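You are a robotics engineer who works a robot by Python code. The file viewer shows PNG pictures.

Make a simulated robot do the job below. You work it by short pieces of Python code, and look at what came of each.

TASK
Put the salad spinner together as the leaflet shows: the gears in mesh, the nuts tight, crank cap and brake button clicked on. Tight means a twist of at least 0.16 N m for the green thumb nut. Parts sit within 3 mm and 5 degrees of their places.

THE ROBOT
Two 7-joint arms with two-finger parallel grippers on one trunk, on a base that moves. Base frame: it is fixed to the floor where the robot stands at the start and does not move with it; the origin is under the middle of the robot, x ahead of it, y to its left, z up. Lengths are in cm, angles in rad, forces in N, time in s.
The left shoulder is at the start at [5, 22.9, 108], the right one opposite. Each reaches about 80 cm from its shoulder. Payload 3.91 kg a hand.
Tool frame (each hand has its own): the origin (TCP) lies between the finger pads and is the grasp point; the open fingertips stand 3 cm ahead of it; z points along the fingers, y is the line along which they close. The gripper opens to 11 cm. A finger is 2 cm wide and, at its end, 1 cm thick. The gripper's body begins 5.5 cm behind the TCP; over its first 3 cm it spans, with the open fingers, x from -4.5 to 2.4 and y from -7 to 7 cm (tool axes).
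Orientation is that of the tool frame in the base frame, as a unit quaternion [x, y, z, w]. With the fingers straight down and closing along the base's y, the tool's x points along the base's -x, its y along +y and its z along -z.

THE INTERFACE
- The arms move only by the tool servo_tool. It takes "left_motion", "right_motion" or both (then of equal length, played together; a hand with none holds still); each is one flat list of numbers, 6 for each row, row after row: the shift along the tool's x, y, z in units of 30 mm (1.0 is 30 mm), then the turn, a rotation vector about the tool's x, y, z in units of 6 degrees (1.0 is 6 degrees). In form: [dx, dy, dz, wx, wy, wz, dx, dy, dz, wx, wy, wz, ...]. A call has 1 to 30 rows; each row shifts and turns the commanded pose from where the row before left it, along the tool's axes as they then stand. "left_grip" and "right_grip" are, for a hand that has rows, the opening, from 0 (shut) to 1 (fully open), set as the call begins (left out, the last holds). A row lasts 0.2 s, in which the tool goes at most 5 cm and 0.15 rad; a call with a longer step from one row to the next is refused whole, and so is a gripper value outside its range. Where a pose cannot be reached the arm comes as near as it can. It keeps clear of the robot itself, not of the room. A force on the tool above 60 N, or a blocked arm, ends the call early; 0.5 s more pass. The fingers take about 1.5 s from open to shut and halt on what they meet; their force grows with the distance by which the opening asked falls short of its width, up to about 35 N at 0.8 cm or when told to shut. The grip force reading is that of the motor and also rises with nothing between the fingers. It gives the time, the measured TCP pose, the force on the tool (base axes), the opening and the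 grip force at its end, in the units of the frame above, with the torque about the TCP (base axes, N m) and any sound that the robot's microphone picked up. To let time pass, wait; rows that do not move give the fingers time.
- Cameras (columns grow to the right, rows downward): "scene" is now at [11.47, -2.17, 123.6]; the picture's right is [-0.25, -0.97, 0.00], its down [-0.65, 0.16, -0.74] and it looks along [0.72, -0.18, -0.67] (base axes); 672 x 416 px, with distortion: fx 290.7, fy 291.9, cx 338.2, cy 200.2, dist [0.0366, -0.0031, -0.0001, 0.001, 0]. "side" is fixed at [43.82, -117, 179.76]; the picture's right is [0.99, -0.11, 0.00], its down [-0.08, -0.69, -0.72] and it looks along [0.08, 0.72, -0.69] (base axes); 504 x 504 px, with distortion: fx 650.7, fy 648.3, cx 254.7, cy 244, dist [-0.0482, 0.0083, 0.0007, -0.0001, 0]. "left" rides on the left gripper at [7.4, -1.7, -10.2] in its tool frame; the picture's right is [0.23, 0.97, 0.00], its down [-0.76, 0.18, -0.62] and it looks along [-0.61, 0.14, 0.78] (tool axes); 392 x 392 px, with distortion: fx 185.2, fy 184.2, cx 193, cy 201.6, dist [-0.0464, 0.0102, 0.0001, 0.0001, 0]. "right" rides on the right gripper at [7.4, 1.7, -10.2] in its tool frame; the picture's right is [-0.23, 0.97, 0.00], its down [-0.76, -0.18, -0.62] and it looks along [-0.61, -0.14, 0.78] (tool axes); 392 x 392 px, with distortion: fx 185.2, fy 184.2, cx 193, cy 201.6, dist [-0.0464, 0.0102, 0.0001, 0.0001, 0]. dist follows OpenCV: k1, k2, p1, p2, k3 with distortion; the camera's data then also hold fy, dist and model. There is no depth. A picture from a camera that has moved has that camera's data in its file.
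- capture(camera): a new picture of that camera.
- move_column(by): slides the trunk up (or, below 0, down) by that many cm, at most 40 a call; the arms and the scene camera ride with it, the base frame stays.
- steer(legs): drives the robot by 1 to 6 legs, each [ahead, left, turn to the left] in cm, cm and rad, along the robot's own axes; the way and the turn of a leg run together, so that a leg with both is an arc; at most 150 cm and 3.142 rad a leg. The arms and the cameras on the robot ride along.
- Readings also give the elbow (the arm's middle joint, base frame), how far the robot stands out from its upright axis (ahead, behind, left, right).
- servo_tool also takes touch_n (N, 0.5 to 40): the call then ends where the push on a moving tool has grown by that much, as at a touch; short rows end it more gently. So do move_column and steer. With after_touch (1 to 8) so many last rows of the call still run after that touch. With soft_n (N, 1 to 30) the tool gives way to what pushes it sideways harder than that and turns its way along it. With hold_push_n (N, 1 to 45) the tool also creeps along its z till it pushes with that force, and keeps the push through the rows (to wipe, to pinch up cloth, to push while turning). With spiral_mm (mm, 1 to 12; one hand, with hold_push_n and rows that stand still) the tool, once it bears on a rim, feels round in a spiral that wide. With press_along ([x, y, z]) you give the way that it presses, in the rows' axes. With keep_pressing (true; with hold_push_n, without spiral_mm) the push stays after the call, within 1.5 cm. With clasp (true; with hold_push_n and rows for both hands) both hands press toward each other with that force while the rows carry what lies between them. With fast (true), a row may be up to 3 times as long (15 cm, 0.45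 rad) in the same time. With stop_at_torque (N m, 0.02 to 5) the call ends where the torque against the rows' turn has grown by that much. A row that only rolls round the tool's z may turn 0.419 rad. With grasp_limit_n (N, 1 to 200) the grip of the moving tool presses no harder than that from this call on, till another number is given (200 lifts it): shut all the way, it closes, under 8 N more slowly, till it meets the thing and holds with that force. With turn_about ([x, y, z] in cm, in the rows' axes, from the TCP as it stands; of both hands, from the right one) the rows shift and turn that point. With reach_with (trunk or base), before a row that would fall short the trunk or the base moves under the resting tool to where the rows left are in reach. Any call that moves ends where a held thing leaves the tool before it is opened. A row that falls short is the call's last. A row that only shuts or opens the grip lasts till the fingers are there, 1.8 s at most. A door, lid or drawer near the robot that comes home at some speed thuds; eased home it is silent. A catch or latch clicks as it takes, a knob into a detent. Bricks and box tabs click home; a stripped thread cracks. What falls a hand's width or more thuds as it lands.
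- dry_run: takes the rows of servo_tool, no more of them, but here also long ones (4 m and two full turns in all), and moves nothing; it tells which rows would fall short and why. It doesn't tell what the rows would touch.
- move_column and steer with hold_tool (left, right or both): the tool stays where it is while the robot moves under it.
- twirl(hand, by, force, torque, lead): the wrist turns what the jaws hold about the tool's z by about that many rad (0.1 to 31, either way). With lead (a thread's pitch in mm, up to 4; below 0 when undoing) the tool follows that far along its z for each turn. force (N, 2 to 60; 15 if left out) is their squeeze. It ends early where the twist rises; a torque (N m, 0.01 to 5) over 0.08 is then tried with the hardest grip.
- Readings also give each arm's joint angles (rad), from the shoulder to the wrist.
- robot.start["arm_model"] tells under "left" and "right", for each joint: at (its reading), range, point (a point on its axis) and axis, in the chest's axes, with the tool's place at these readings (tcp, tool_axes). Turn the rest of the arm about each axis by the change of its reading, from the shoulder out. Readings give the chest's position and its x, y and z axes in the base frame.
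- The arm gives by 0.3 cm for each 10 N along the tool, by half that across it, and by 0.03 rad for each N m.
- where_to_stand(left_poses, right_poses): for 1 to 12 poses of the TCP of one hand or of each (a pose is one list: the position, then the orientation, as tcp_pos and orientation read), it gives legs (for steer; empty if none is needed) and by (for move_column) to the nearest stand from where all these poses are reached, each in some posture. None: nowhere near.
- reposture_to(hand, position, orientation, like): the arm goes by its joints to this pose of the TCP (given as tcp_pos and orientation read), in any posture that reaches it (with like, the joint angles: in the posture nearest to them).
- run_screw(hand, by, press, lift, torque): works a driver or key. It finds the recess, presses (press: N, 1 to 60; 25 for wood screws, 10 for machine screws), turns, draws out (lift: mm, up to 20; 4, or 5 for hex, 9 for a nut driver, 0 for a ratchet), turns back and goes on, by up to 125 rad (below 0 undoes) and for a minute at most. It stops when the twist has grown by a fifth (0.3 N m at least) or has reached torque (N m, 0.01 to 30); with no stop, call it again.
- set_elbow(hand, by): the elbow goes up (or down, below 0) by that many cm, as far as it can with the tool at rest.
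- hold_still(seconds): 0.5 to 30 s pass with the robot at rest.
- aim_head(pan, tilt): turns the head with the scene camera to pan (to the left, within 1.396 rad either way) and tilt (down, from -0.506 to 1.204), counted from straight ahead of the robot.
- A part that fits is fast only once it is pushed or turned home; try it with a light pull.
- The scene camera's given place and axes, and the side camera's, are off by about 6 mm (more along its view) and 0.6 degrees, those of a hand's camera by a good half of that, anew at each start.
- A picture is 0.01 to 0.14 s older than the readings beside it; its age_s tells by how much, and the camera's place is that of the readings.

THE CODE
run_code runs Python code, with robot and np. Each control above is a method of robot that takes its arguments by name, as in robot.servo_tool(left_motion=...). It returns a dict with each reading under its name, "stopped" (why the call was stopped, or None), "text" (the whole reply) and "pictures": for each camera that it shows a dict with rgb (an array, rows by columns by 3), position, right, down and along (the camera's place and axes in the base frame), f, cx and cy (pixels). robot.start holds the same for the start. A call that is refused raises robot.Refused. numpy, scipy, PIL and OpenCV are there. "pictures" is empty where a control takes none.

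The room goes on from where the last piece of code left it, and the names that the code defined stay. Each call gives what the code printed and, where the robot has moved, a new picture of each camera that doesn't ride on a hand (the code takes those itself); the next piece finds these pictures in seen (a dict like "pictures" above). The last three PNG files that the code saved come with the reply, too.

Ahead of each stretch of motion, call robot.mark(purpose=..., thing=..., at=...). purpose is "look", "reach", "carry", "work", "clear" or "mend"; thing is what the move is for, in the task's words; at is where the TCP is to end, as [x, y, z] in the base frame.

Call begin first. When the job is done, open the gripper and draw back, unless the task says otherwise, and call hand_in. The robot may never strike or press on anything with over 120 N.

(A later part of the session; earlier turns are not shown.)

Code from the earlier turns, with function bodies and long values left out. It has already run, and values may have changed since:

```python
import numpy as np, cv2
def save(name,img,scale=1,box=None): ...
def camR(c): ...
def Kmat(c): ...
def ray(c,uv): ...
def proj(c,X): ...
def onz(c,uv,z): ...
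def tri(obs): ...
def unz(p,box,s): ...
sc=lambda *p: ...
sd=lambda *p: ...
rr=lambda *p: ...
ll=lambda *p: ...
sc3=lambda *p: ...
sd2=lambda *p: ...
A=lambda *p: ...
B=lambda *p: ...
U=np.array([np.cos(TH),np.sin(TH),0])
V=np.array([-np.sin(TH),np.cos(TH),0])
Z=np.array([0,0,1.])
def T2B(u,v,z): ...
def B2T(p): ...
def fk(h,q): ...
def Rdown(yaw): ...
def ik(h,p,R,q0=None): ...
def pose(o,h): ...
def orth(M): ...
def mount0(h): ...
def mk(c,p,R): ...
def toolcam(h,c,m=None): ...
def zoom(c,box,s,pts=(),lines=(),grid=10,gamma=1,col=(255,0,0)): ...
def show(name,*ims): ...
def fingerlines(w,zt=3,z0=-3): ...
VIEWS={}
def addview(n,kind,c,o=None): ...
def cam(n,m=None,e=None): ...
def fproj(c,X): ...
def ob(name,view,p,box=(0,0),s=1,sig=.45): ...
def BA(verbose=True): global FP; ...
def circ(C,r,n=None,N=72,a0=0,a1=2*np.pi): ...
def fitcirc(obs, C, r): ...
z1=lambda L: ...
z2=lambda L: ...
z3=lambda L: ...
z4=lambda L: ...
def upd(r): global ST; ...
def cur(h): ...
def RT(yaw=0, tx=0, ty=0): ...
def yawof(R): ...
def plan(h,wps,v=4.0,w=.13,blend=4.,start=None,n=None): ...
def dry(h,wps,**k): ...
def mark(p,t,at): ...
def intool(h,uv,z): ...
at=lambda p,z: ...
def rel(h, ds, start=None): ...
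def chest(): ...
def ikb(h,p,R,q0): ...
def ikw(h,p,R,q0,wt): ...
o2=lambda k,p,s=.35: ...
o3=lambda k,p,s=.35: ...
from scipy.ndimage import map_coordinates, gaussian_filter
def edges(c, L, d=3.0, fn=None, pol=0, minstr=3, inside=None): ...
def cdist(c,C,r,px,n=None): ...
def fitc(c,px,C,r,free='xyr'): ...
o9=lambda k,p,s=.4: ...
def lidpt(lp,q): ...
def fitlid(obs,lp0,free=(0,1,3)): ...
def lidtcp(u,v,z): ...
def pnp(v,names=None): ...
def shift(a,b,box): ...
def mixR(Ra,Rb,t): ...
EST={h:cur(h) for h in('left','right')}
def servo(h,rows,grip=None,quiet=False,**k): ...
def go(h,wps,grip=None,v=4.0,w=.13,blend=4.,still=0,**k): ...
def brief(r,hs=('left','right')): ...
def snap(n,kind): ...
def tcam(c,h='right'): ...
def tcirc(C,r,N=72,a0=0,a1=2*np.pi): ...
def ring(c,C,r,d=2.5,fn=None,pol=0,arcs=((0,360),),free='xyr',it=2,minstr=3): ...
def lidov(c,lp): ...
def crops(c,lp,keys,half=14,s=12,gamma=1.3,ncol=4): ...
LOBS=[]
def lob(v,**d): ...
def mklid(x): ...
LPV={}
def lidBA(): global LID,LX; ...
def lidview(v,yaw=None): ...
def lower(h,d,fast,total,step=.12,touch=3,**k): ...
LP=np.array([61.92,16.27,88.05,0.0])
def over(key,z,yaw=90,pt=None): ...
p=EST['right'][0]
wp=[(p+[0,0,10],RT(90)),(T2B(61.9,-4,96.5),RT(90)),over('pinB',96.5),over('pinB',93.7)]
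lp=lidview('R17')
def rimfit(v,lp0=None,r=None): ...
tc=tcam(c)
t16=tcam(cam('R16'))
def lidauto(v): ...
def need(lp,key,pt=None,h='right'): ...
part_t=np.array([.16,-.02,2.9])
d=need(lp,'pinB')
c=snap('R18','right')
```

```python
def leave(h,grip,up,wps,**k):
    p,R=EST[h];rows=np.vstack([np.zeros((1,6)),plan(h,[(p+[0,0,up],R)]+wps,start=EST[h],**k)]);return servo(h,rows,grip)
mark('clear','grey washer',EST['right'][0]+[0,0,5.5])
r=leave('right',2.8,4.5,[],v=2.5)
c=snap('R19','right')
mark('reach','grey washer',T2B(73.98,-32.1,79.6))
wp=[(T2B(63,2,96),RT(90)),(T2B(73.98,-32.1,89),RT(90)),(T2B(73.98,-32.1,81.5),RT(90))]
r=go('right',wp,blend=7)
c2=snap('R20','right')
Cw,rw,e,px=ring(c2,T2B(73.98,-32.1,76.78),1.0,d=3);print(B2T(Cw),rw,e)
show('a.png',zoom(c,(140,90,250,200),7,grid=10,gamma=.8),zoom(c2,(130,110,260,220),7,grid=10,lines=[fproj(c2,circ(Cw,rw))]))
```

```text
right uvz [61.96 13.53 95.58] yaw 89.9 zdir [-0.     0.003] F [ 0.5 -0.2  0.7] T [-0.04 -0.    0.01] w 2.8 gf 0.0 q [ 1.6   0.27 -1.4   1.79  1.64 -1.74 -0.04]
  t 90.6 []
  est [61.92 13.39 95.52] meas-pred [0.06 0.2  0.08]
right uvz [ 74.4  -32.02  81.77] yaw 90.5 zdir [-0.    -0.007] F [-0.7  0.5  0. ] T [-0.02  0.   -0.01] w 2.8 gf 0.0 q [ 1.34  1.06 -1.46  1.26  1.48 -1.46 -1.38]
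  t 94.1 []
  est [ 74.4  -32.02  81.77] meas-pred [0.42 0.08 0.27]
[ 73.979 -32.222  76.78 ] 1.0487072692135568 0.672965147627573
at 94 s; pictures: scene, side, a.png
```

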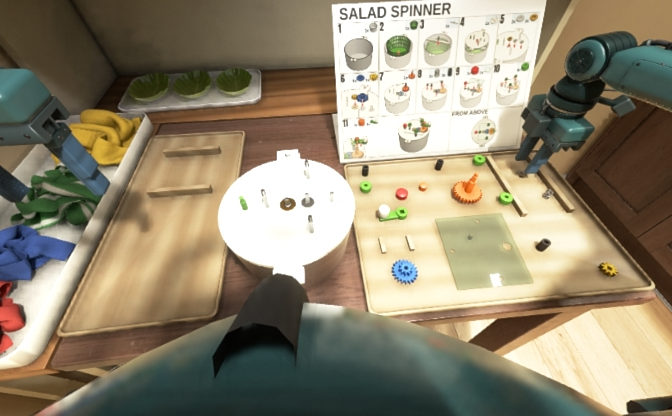

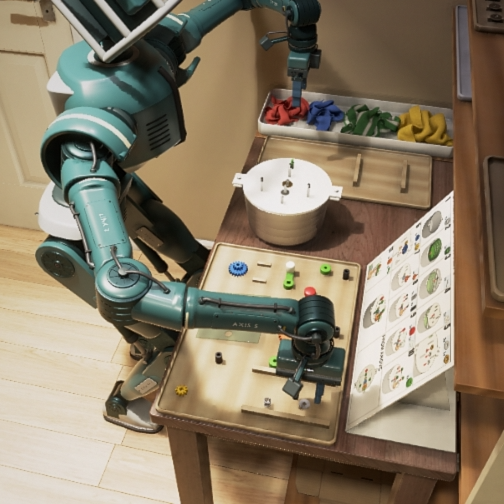

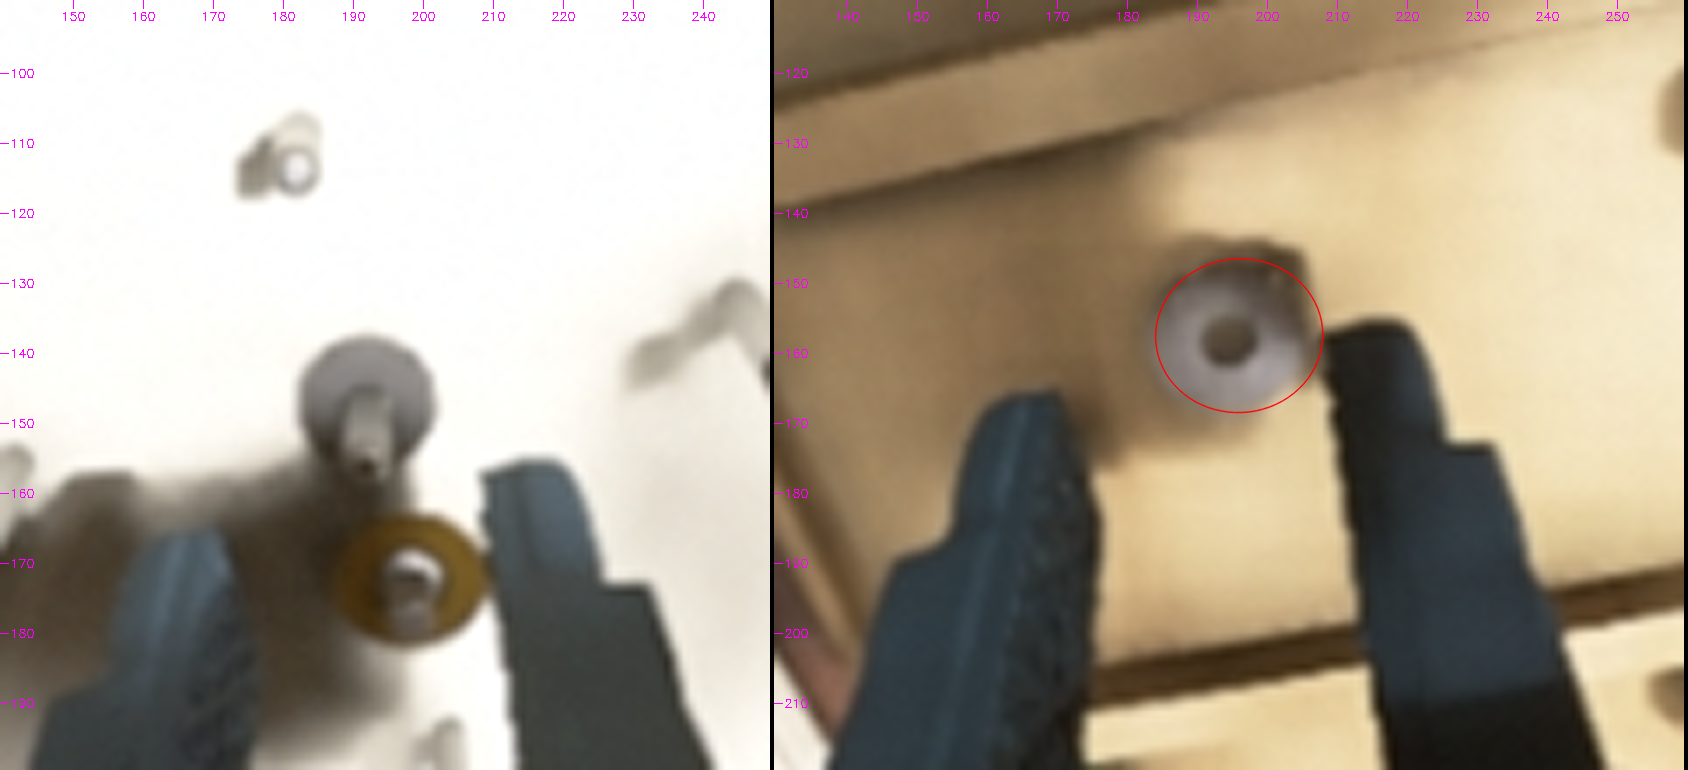

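```python
c2=cam('R20')
Cw,rw,e,px=ring(c2,onz(c2,(194.5,158.2),76.78),.36,d=1.5);print(B2T(Cw),rw,e)
p=B2T(EST['right'][0]);t=B2T(Cw)
r=lower('right',(t[0]-p[0],t[1]-p[1]),p[2]-79.95,p[2]-79.2,step=.08,touch=3)
r=servo('right',np.vstack([rel('right',[(0,0,-.1)]),np.zeros((3,6))]))
if B2T(r['right_wrist_force'])[2]>1.2:
    r=servo('right',np.zeros((1,6)),grip=0,grasp_limit_n=10)
c=snap('R21','right')
show('a.png',zoom(c,(150,140,240,210),12,grid=5,gamma=.8))
```

```text
[ 74.11 -32.2   76.78] 0.34559916837408267 0.08031813697158963
right uvz [ 73.93 -32.27  79.65] yaw 90.5 zdir [-0.    -0.007] F [ 0.7  0.2 -0.8] T [-0.02 -0.01 -0.01] w 2.8 gf 0.1 q [ 1.3   1.06 -1.46  1.25  1.48 -1.41 -1.39]
  t 97.3 ["stopped in row 14 (right hand): the force on the tool changed by as much as was asked; the commanded pose now lies on the row's line, as far along as the tool got"]
  est [ 73.93 -32.27  79.65] meas-pred [-0.18 -0.07  0.45]
  went down 2.12
right uvz [ 73.94 -32.28  79.64] yaw 90.3 zdir [ 0.001 -0.006] F [ 1.  -0.2  2.2] T [0.05 0.03 0.03] w 2.8 gf 0.2 q [ 1.3   1.06 -1.46  1.25  1.48 -1.41 -1.39]
  t 98.2 []
  est [ 73.93 -32.27  79.58] meas-pred [ 0.   -0.01  0.09]
right uvz [ 73.91 -32.26  79.63] yaw 90.3 zdir [ 0.001 -0.006] F [ 0.7 -0.5  3. ] T [ 0.02 -0.    0.01] w 1.92 gf 9.6 q [ 1.3   1.07 -1.46  1.25  1.48 -1.41 -1.39]
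  t 99.4 []
  est [ 73.93 -32.27  79.58] meas-pred [-0.03  0.02  0.05]
at 99 s; pictures: scene, side, a.png
```

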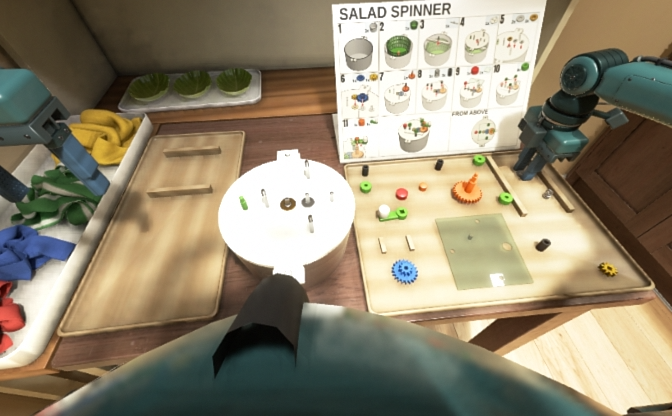

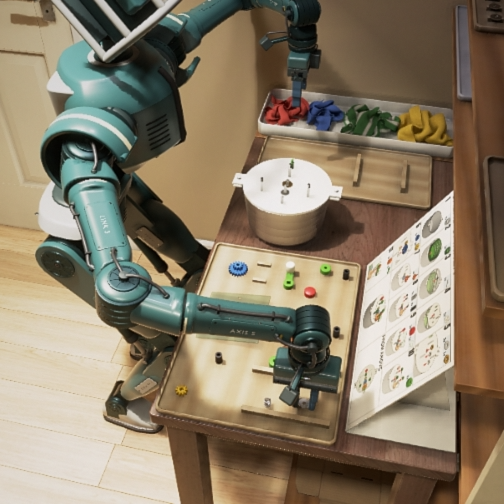

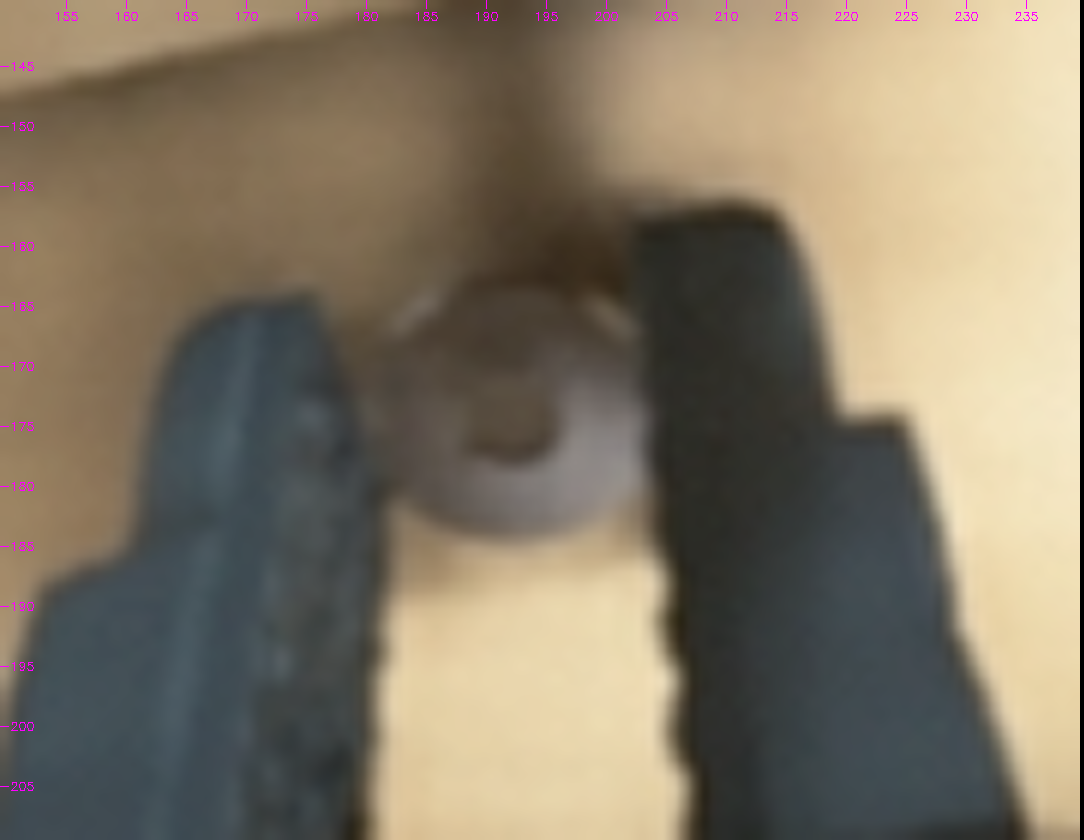

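```python
tc=tcam(cam('R21'))
a=ring(tc,onz(tc,(192.1,174.3),2.8),.35,d=1.5,minstr=1,free='xy');b=ring(tc,a[0],1.0,d=1.5,arcs=((110,250),),free='xy',minstr=1);print(a[:3],b[:3])
part_t=np.array([(a[0][0]+b[0][0])/2-.02,-.02,2.9])
mark('carry','grey washer',over('pinO',91.1)[0])
p=EST['right'][0]
wp=[(p+[0,0,10],RT(90)),(T2B(63.5,-6,96),RT(90)),over('pinO',96),over('pinO',93.5)]
r=go('right',wp,blend=5)
c=snap('R22','right');lp=lidauto('R22')
show('a.png',zoom(c,(60,100,330,250),5,grid=10,pts=lidov(c,lp)))
show('b.png',zoom(c,(150,130,240,210),12,grid=5,gamma=.7,lines=[fproj(tcam(c),circ([part_t[0],part_t[1],2.8],1.0))]))
d=need(lp,'pinO')
```

```text
(array([-0.149, -0.016,  2.8  ]), np.float64(0.35), np.float64(0.2271060467648498)) (array([-0.127, -0.061,  2.8  ]), np.float64(1.0), np.float64(0.3844729350197437))
right uvz [61.84  9.54 93.46] yaw 89.9 zdir [-0.     0.003] F [-0.1 -0.   0.5] T [-0.02 -0.01 -0.04] w 1.92 gf 9.3 q [ 1.55  0.4  -1.41  1.89  1.6  -1.72 -0.08]
  t 102.9 []
  est [61.88  9.55 93.49] meas-pred [-0.06 -0.01 -0.04]
R22 lid [61.877 16.168 87.85   0.   ] err 0.21 54
part [61.9   9.71 90.59] need [-0.025 -0.101 -2.738]
at 103 s; pictures: scene, side, a.png, b.png
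```

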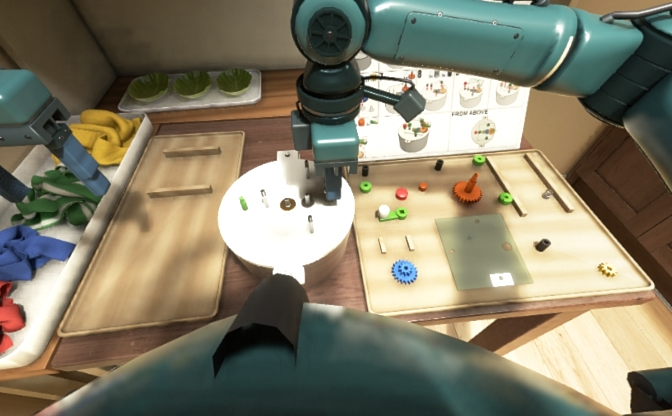

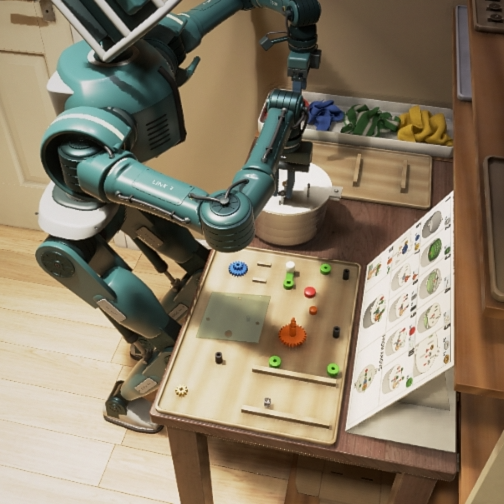

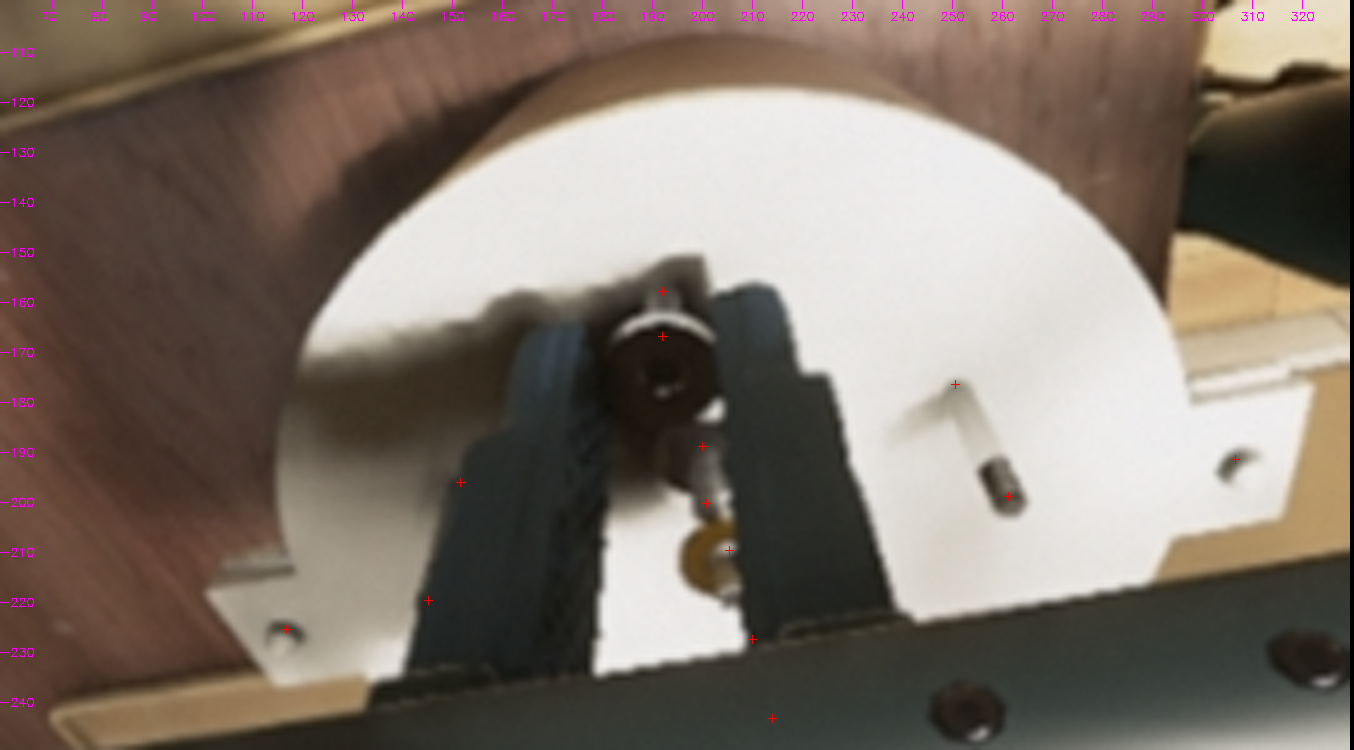

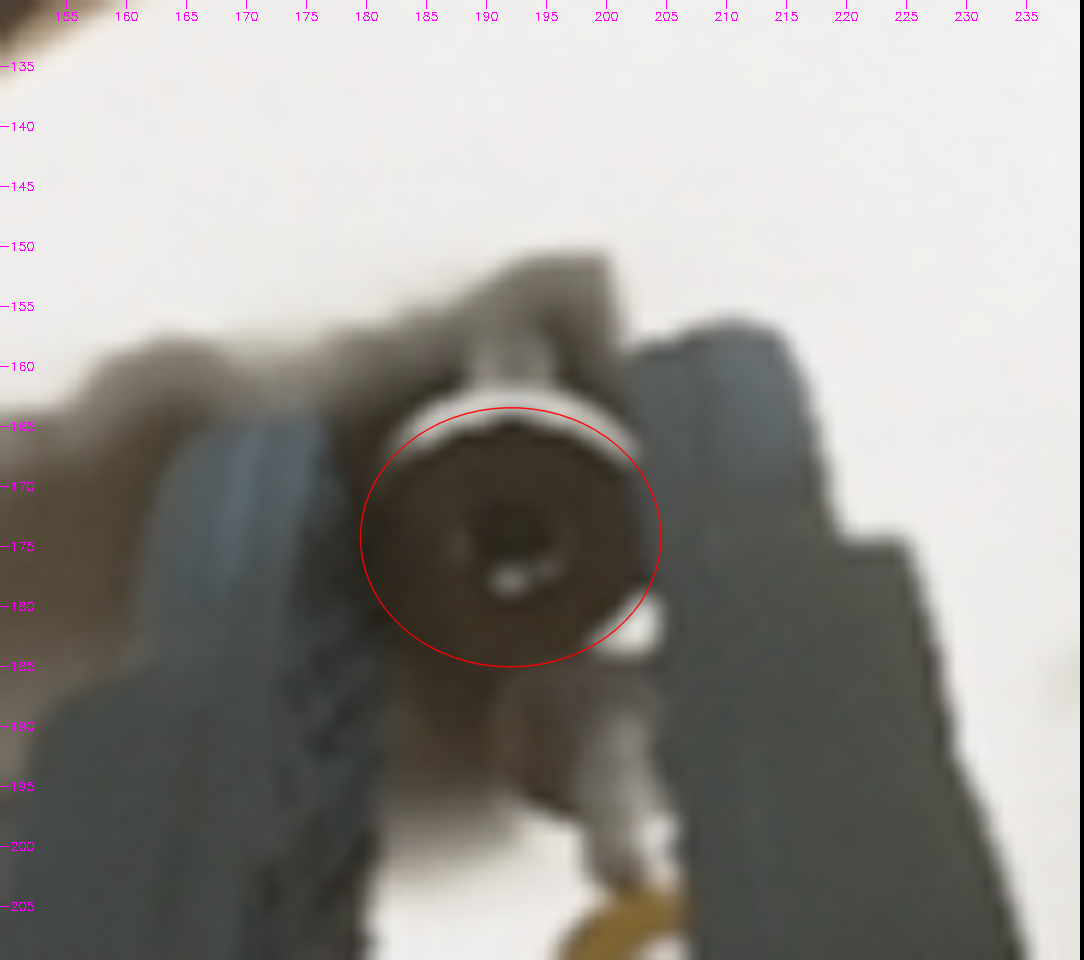

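```python
c=cam('R22')
show('a.png',crops(c,LP,['postN','lugN','lugF','hole'],half=16,s=12))
```

```text
at 103 s; pictures: a.png
```

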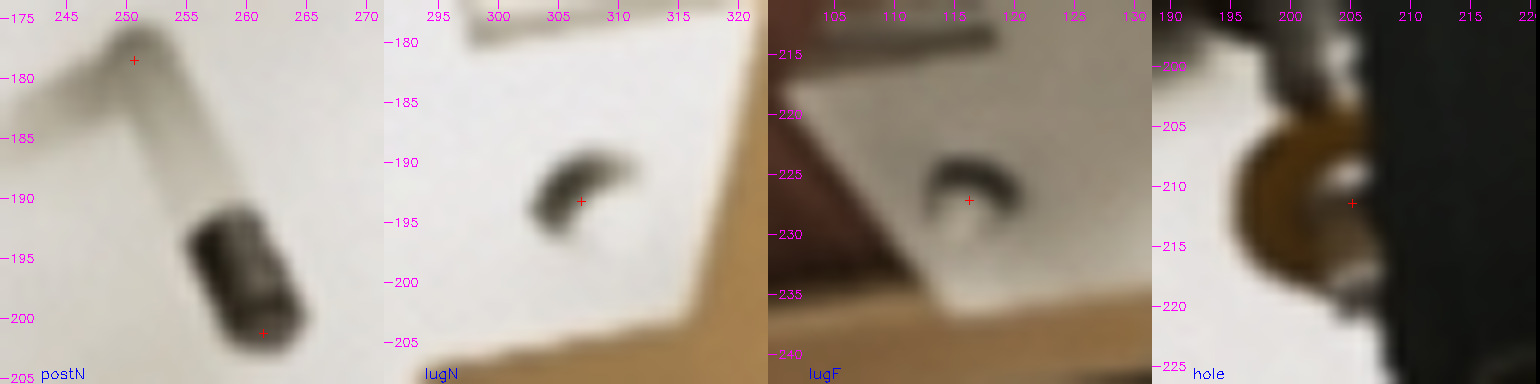

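```python
lob('R22',postN=(250.4,178.0),postNtip=(261.6,200.4),lugN=(307.2,192.9),lugF=(116.4,227.0),pinO=(192,159.3))
lp=lidview('R22');d=need(lp,'pinO')
r=lower('right',d,.55,2.85,step=.14,touch=2.5)
c=snap('R23','right')
show('b.png',zoom(c,(150,130,240,210),12,grid=5,gamma=.6))
```

```text
R22 lid [61.898 16.232 88.023  0.05 ] err 0.14
part [61.9   9.71 90.59] need [ 0.002 -0.036 -2.565]
right uvz [61.96  9.52 92.79] yaw 89.9 zdir [0.001 0.004] F [-0.7 -0.  -0.6] T [-0.03 -0.02  0.03] w 1.92 gf 9.0 q [ 1.56  0.41 -1.44  1.9   1.6  -1.7  -0.08]
  t 104.5 ["stopped in row 6 (right hand): the force on the tool changed by as much as was asked; the commanded pose now lies on the row's line, as far along as the tool got"]
  est [61.96  9.52 92.79] meas-pred [0.08 0.   2.15]
  went down 0.70
at 104 s; pictures: scene, side, b.png
```

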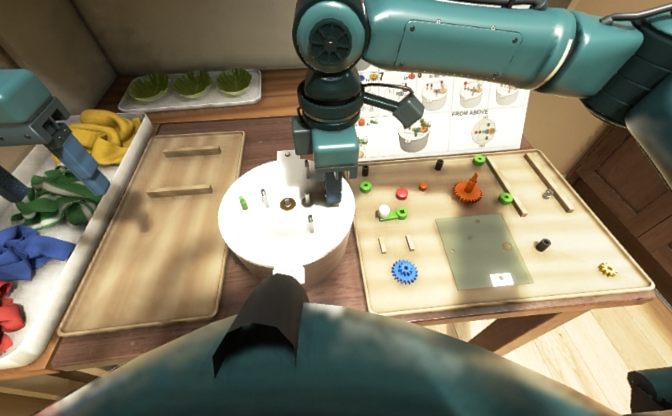

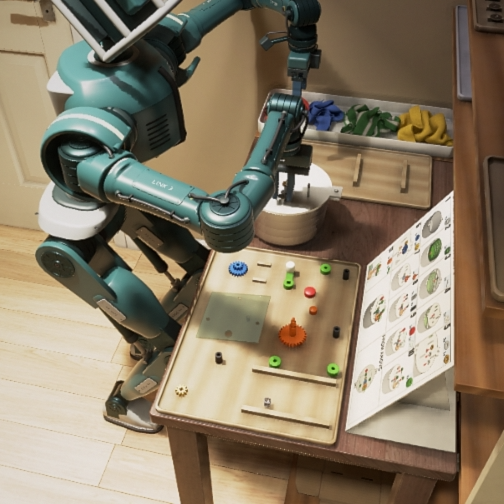

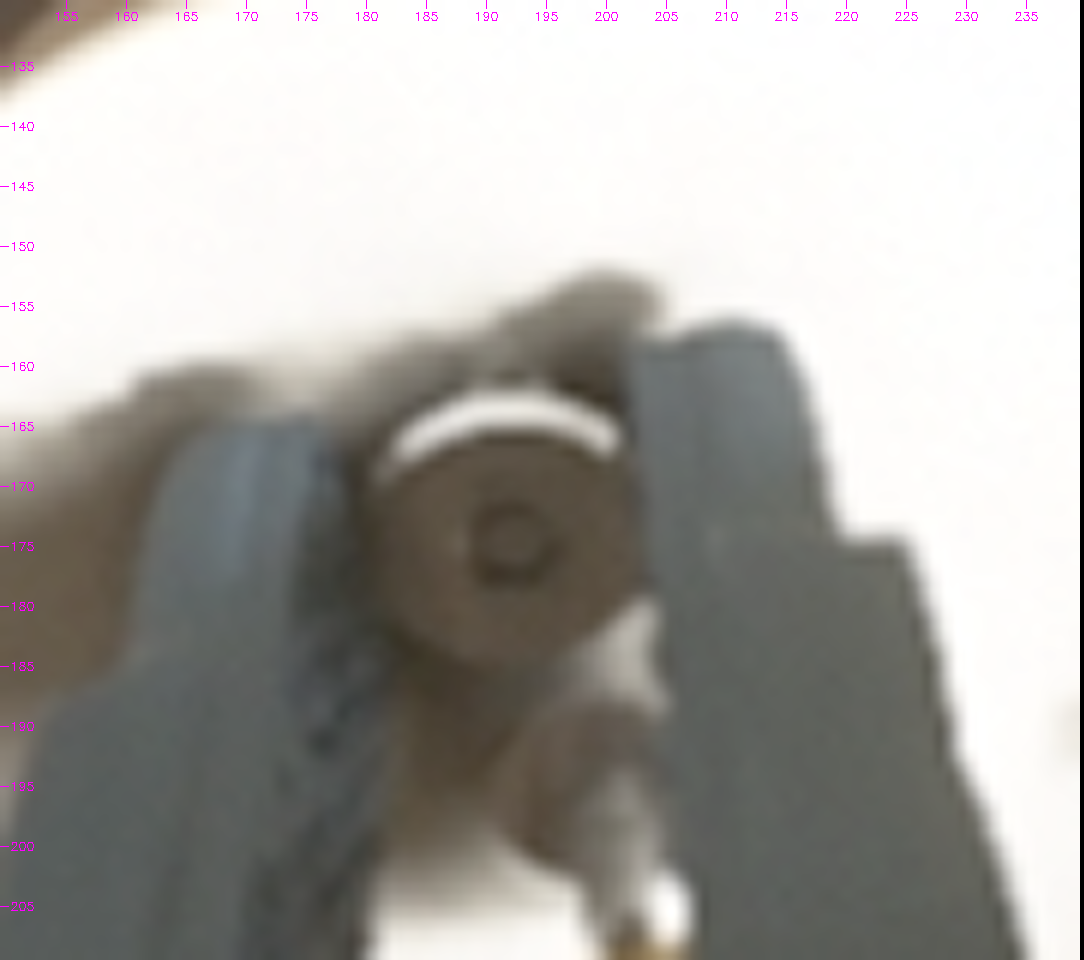

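```python
def track(vr,vn,keys=None,half=7,lpr=None,verbose=True):
    cr,cn=cam(vr),cam(vn);g=lambda c:gaussian_filter(c['rgb'].astype(float).mean(2),.5);Ir,In=g(cr),g(cn);out={}
    yy,xx=np.mgrid[-half:half+1,-half:half+1];w=np.exp(-(xx**2+yy**2)/(2*(half*.6)**2)).ravel()
    for vv,k,uv in list(LOBS):
        if vv!=vr or (keys and k not in keys): continue
        z=lidpt(LP,k)[2];grid=np.c_[xx.ravel(),yy.ravel()]+uv
        X=onz(cr,grid,z);P2=fproj(cn,X);c0=fproj(cn,onz(cr,uv,z));a=map_coordinates(Ir,grid.T[::-1],order=1,mode='nearest')
        def sc(d):
            b=map_coordinates(In,(P2+d).T[::-1],order=1,mode='nearest');A=a-np.average(a,weights=w);B_=b-np.average(b,weights=w)
            return (w*A*B_).sum()/np.sqrt((w*A*A).sum()*(w*B_*B_).sum()+1e-9)
        best=np.zeros(2)
        for rng,st in((4,.5),(.5,.1)):
            cand=[best+[i,j] for i in np.arange(-rng,rng+.01,st) for j in np.arange(-rng,rng+.01,st)];ss=[sc(x) for x in cand];best=cand[int(np.argmax(ss))]
        if verbose: print(' ',k,(c0+best).round(1),best.round(1),'ncc %.2f'%max(ss))
        if max(ss)>.9: out[k]=c0+best
    return out
t=track('R22','R23',['postN','postNtip','lugN','lugF']);lob('R23',**t)
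lp=lidview('R23');d=need(lp,'pinO')
c=cam('R23');print('pin tip px',fproj(c,lidpt(lp,'pinOtip')))
show('a.png',zoom(cam('R22'),(174,154,210,192),18,grid=5,gamma=.6),zoom(c,(174,154,210,192),18,grid=5,gamma=.7,pts=[fproj(c,lidpt(lp,'pinOtip'))]))
```

```text
postN [252.5 182.3] [-0.7  0.6] ncc 1.00
  postNtip [264.2 206.5] [-1.   0.8] ncc 1.00
  lugN [310.8 197.4] [-0.5  0.7] ncc 0.99
  lugF [114.3 231.6] [-1.2  0.5] ncc 0.95
R23 lid [62.01  16.2   88.133  0.046] err 0.13
part [61.98  9.69 89.89] need [ 0.031 -0.047 -1.758]
pin tip px [191.553 173.272]
at 104 s; pictures: a.png
```

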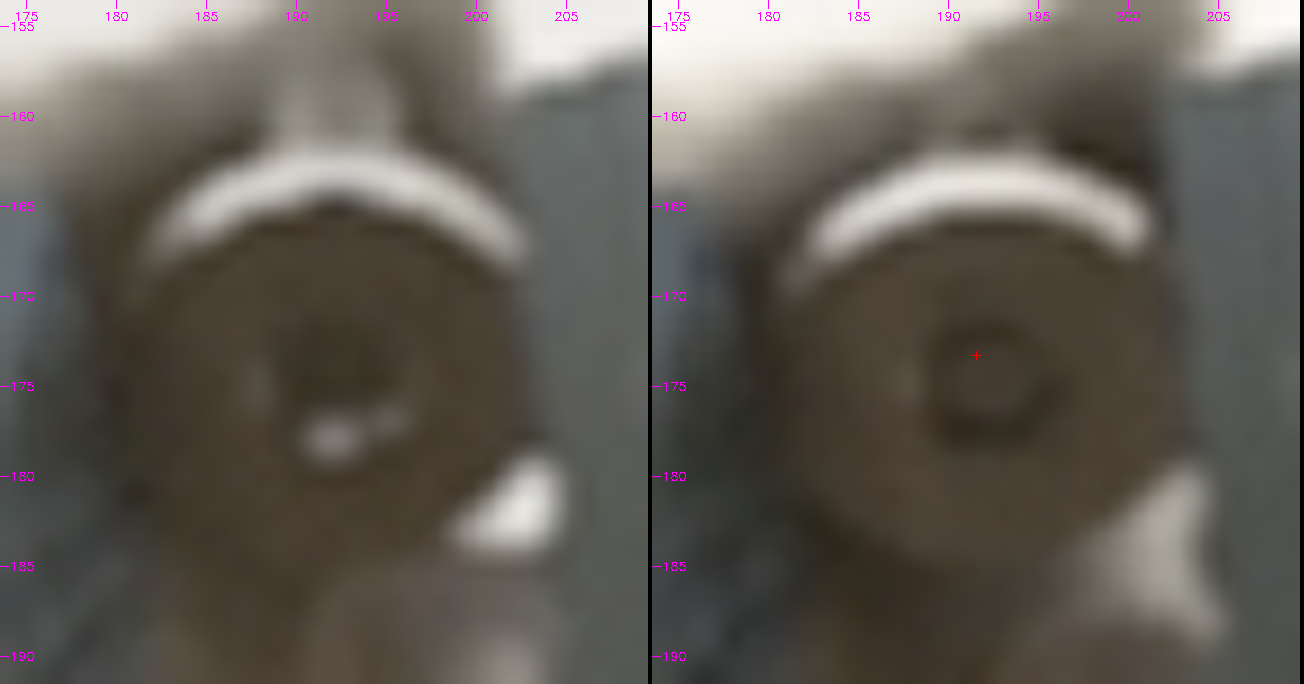

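```python
r=servo('right',rel('right',[(.02,-.055,0)]+[(0,0,-.08)]*4+[(0,0,-.15)]*11),touch_n=3.5)
c=snap('R24','right')
show('b.png',zoom(c,(150,130,240,210),12,grid=5,gamma=.6))
```

```text
right uvz [61.91  9.49 91.05] yaw 89.9 zdir [0.001 0.004] F [-0.4 -0.1  1.5] T [ 0.   -0.01  0.  ] w 1.92 gf 8.9 q [ 1.52  0.41 -1.46  1.9   1.56 -1.67 -0.08]
  t 108.4 ["stopped in row 16 (right hand): the force on the tool changed by as much as was asked; the commanded pose now lies on the row's line, as far along as the tool got"]
  est [61.91  9.49 91.05] meas-pred [-0.07  0.03  0.23]
at 108 s; pictures: scene, side, b.png
```

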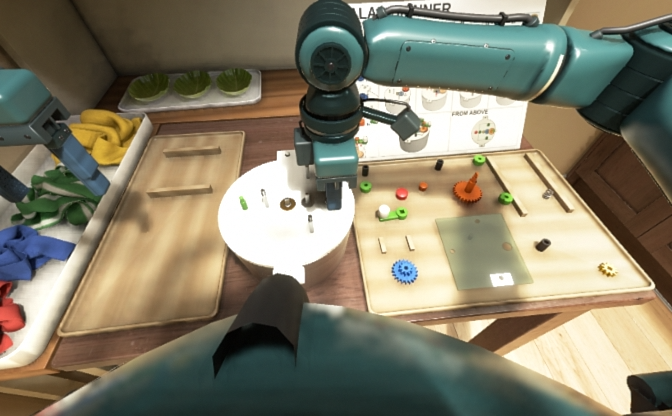

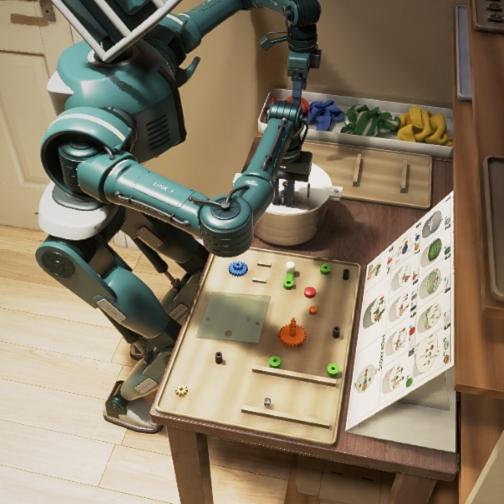

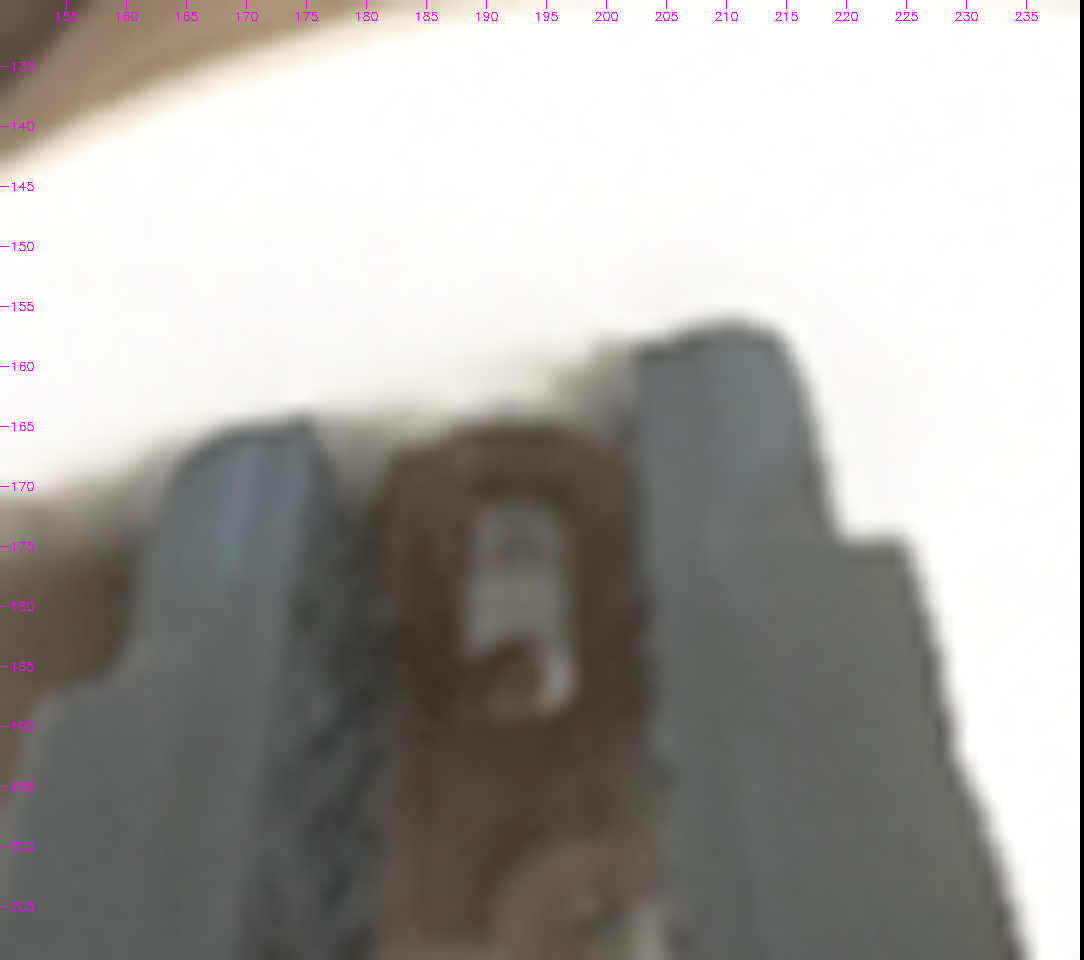

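```python
c=cam('R3')
Hc=B2T(onz(c,[(119.2,65.0),(127.3,69.0),(125.3,77.6),(117.3,73.0)],77.4));Tt=B2T(onz(c,[(121.2,53.6),(130.3,58.3),(136.5,68.3),(136.0,78.3),(131.5,86.2),(122.8,87.2),(114.2,82.5),(108.8,73.7),(107.8,63.5),(112.8,55.8)],77.4))
def phase(Pp,n,C=None):
    C=Pp.mean(0) if C is None else C;d=Pp-C;a=np.arctan2(d[:,1],d[:,0]);return C,np.degrees(np.angle(np.exp(1j*n*a).sum()))/n,np.hypot(d[:,0],d[:,1]).mean()
print('hole corners',phase(Hc,4));print('teeth',phase(Tt,10))
c=cam('R5');tc=tcam(c)
print('spindle top',onz(tc,[(187.6,202),(195.7,200.7),(196.6,206.4),(188.8,207.6)],-1.1))
def ortho(c,C,half,z,s=120,gamma=1):
    # view from above: up = +u, left = +v
    n=int(2*half*s);j,i=np.meshgrid(np.arange(n),np.arange(n));uu=C[0]+half-(i+.5)/s;vv=C[1]+half-(j+.5)/s
    X=uu[...,None]*U+vv[...,None]*V+z*Z;q=fproj(c,X).astype(np.float32);im=cv2.remap(c['rgb'],q[...,0],q[...,1],cv2.INTER_CUBIC)
    if gamma!=1: im=(255*(im/255.)**gamma).astype(np.uint8)
    im=np.ascontiguousarray(im);cv2.drawMarker(im,(n//2,n//2),(255,0,255),cv2.MARKER_CROSS,12,1);return im
show('a.png',ortho(cam('R3'),(51.28,-34.22),1.6,77.4,gamma=2),ortho(cam('S1'),(51.28,-34.22),1.6,77.4,gamma=2),ortho(cam('R19'),(61.9,16.3),1.6,89.3,gamma=.8),ortho(cam('L13'),(61.8,16.3),1.6,89.3))
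show('b.png',zoom(cam('S1'),(386,252,424,290),16,grid=5),zoom(cam('D0'),(224,256,252,280),22,grid=5))
show('c.png',zoom(cam('S1'),(446,168,488,208),16,grid=5),zoom(cam('D0'),(274,312,312,352),16,grid=5))
```

```text
hole corners (array([ 51.345, -34.214,  77.4  ]), np.float64(4.427979104255329), np.float64(0.4479036573959439))
teeth (array([ 51.338, -34.215,  77.4  ]), np.float64(13.02996630901257), np.float64(1.1422454593151121))
spindle top [[ 0.258 -0.228 -1.1  ]
 [ 0.242  0.285 -1.1  ]
 [-0.228  0.239 -1.1  ]
 [-0.21  -0.268 -1.1  ]]
at 108 s; pictures: a.png, b.png, c.png
```

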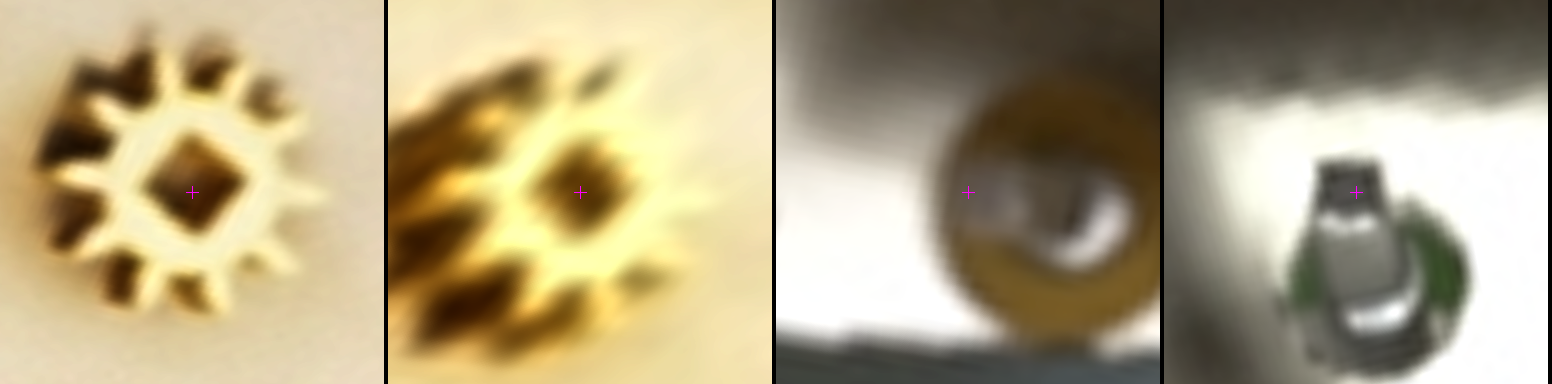

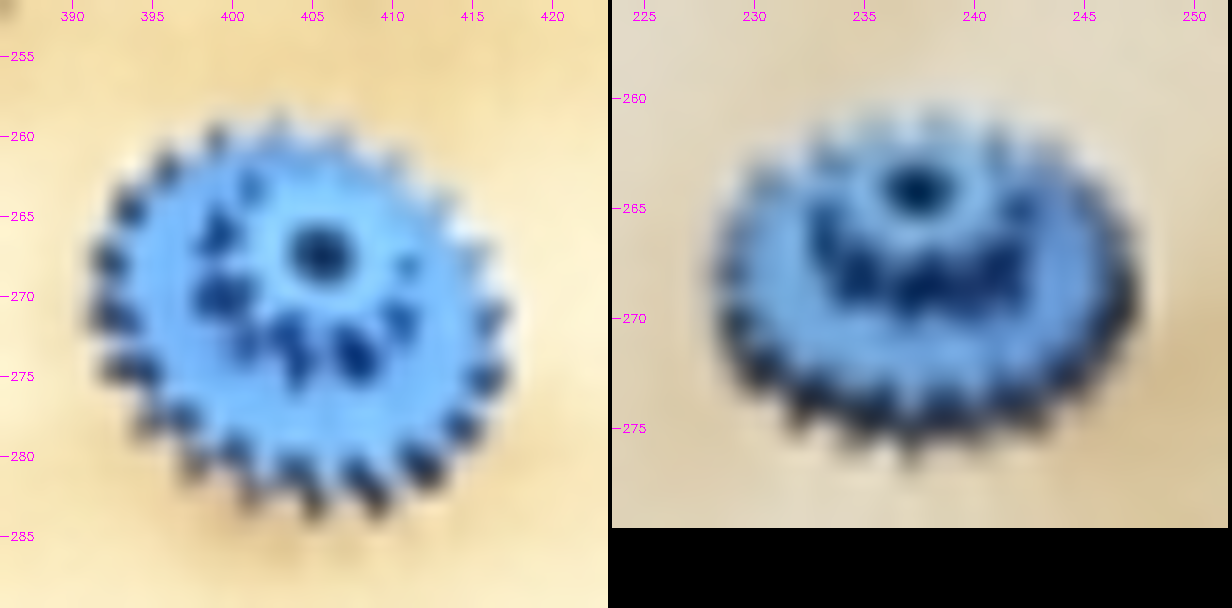

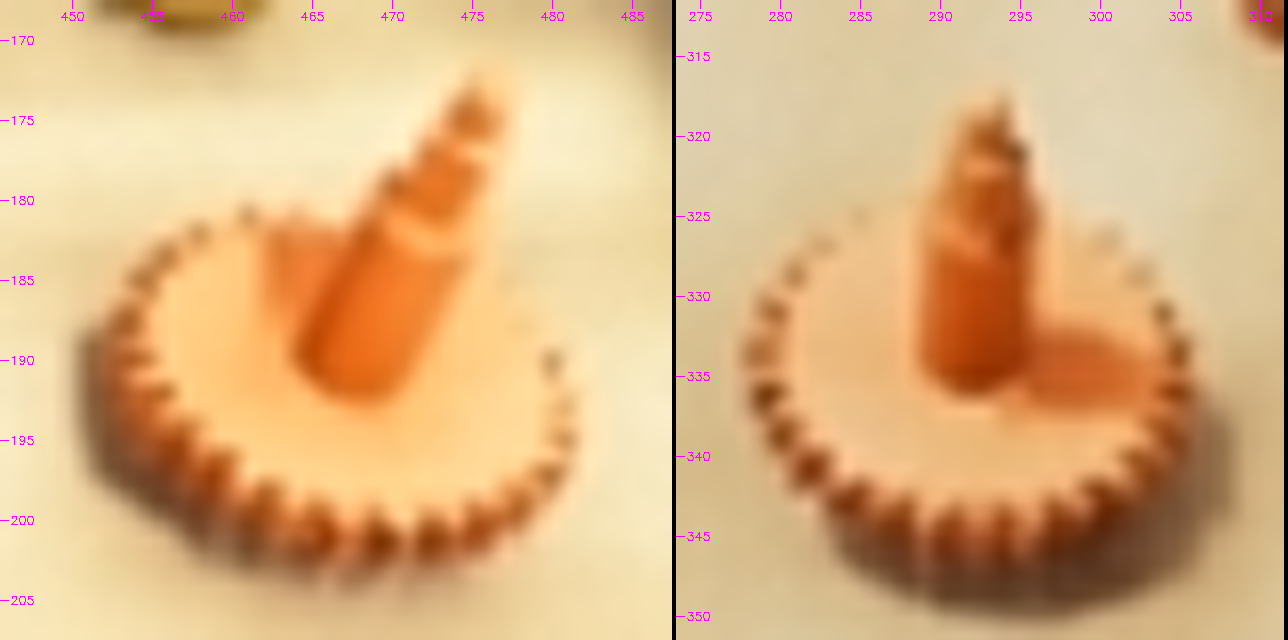

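```python
c=cam('R3')
show('a.png',ortho(c,(51.3,-34.2),5,76.6,s=80),ortho(c,(51.3,-34.2),5,77.2,s=80))
def dry(h,wps,**k):
    rows=plan(h,wps,start=EST[h],**k)
    if len(rows)>30: rows=plan(h,wps,start=EST[h],n=30,**k)
    print(robot.dry_run(**{h+'_motion':[float(x) for x in rows.ravel()]})['text'])
p=EST['right'][0]
dry('right',[(p+[0,0,5],RT(90)),(T2B(58,-6,95),RT(75)),(T2B(51.33,-34.22,88),RT(49)),(T2B(51.33,-34.22,79.8),RT(49)),(T2B(51.33,-34.22,90),RT(49)),(T2B(60,-4,96),RT(80)),(T2B(61.9,16.2,96),RT(90))])
```

```text
every row is in reach
at 108 s; pictures: scene, side, a.png
```

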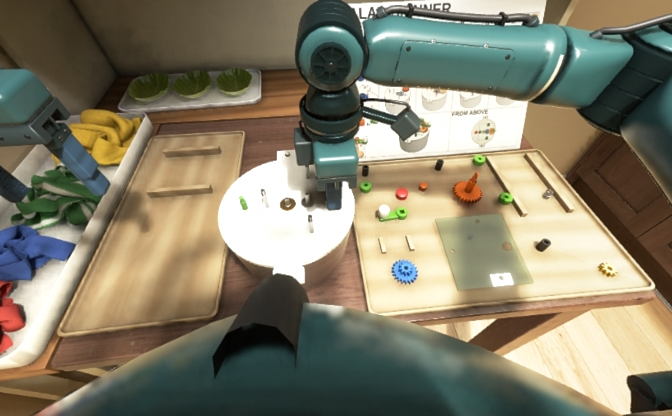

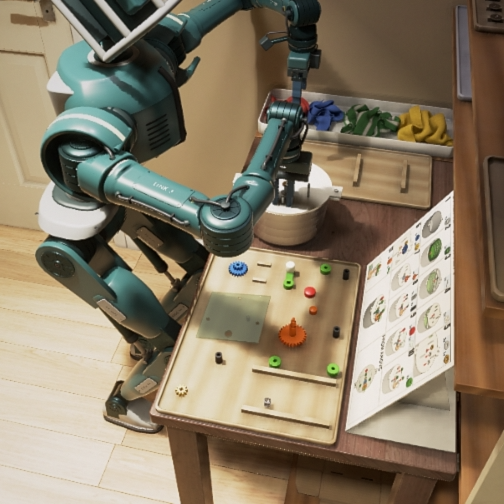

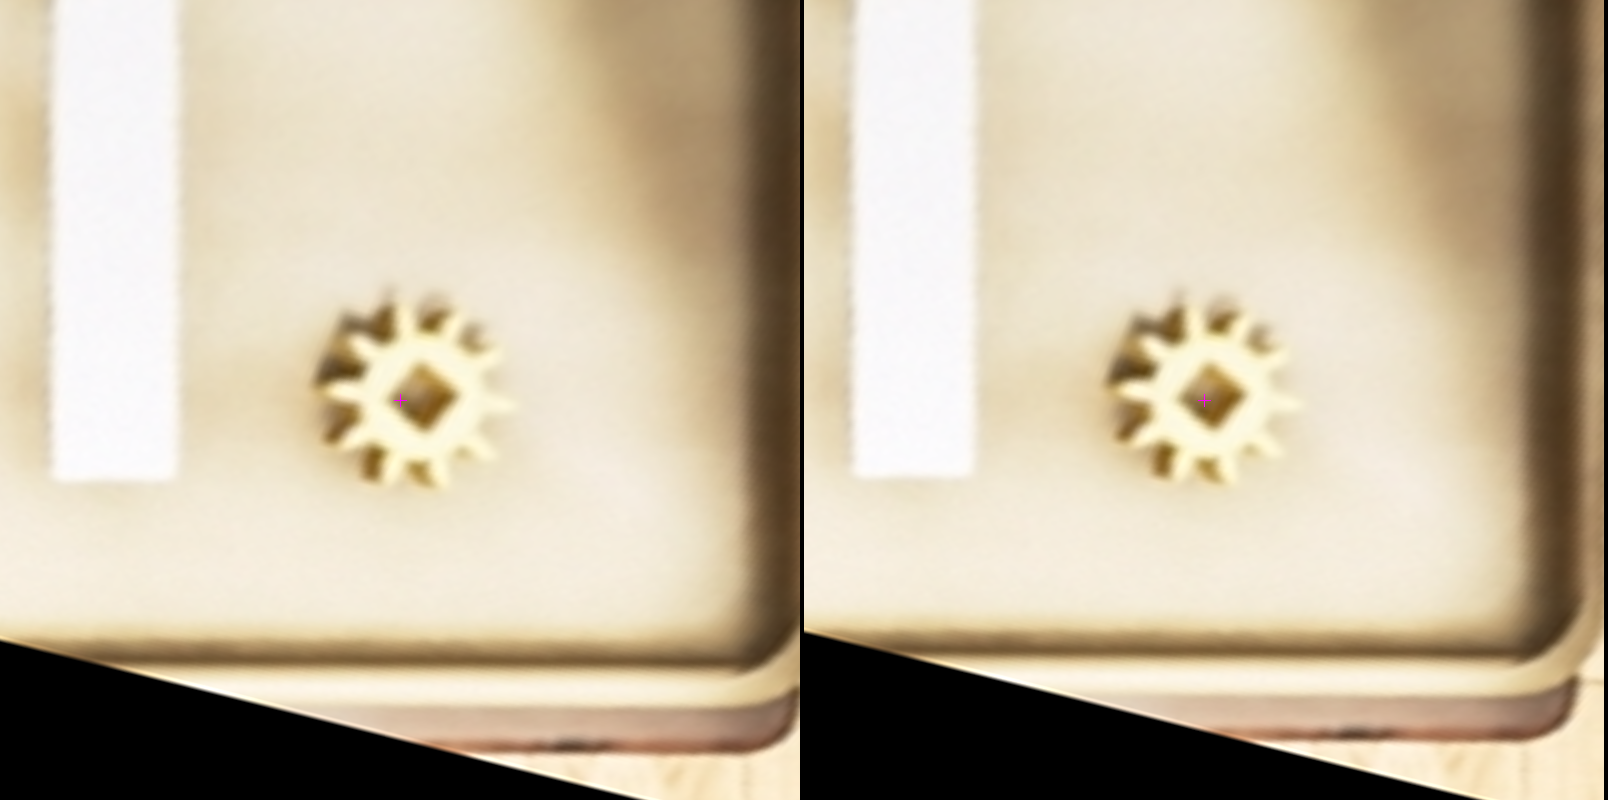

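```python
mark('clear','grey washer',EST['right'][0]+[0,0,4.5])
r=leave('right',2.9,4.5,[],v=2.5)
c=snap('R25','right')
mark('reach','yellow gear',T2B(51.33,-34.22,79.75))
r=go('right',[(T2B(58,-6,95),RT(75)),(T2B(51.33,-34.22,88),RT(49)),(T2B(51.33,-34.22,82),RT(49))],blend=7)
c2=snap('R26','right')
show('a.png',zoom(c,(140,110,250,220),7,grid=10,gamma=.8),ortho(c2,(51.33,-34.22),1.6,77.4,s=200,gamma=1.3))
```

```text
right uvz [61.93  9.41 95.46] yaw 89.9 zdir [0.001 0.004] F [-1.  -0.8 -0.6] T [0.03 0.   0.01] w 2.93 gf 0.1 q [ 1.6   0.4  -1.39  1.88  1.65 -1.74 -0.08]
  t 110.1 []
  est [61.92  9.47 95.52] meas-pred [ 0.03 -0.08 -0.09]
right uvz [ 51.47 -34.27  82.  ] yaw 49.1 zdir [ 0.001 -0.002] F [-0.3 -0.7 -0.3] T [ 0.02 -0.02  0.01] w 2.93 gf 0.1 q [ 1.31  1.8  -1.61  2.08  1.48 -1.29 -0.57]
  t 113.3 []
  est [ 51.37 -34.24  82.  ] meas-pred [ 0.14 -0.05  0.  ]
at 113 s; pictures: scene, side, a.png
```

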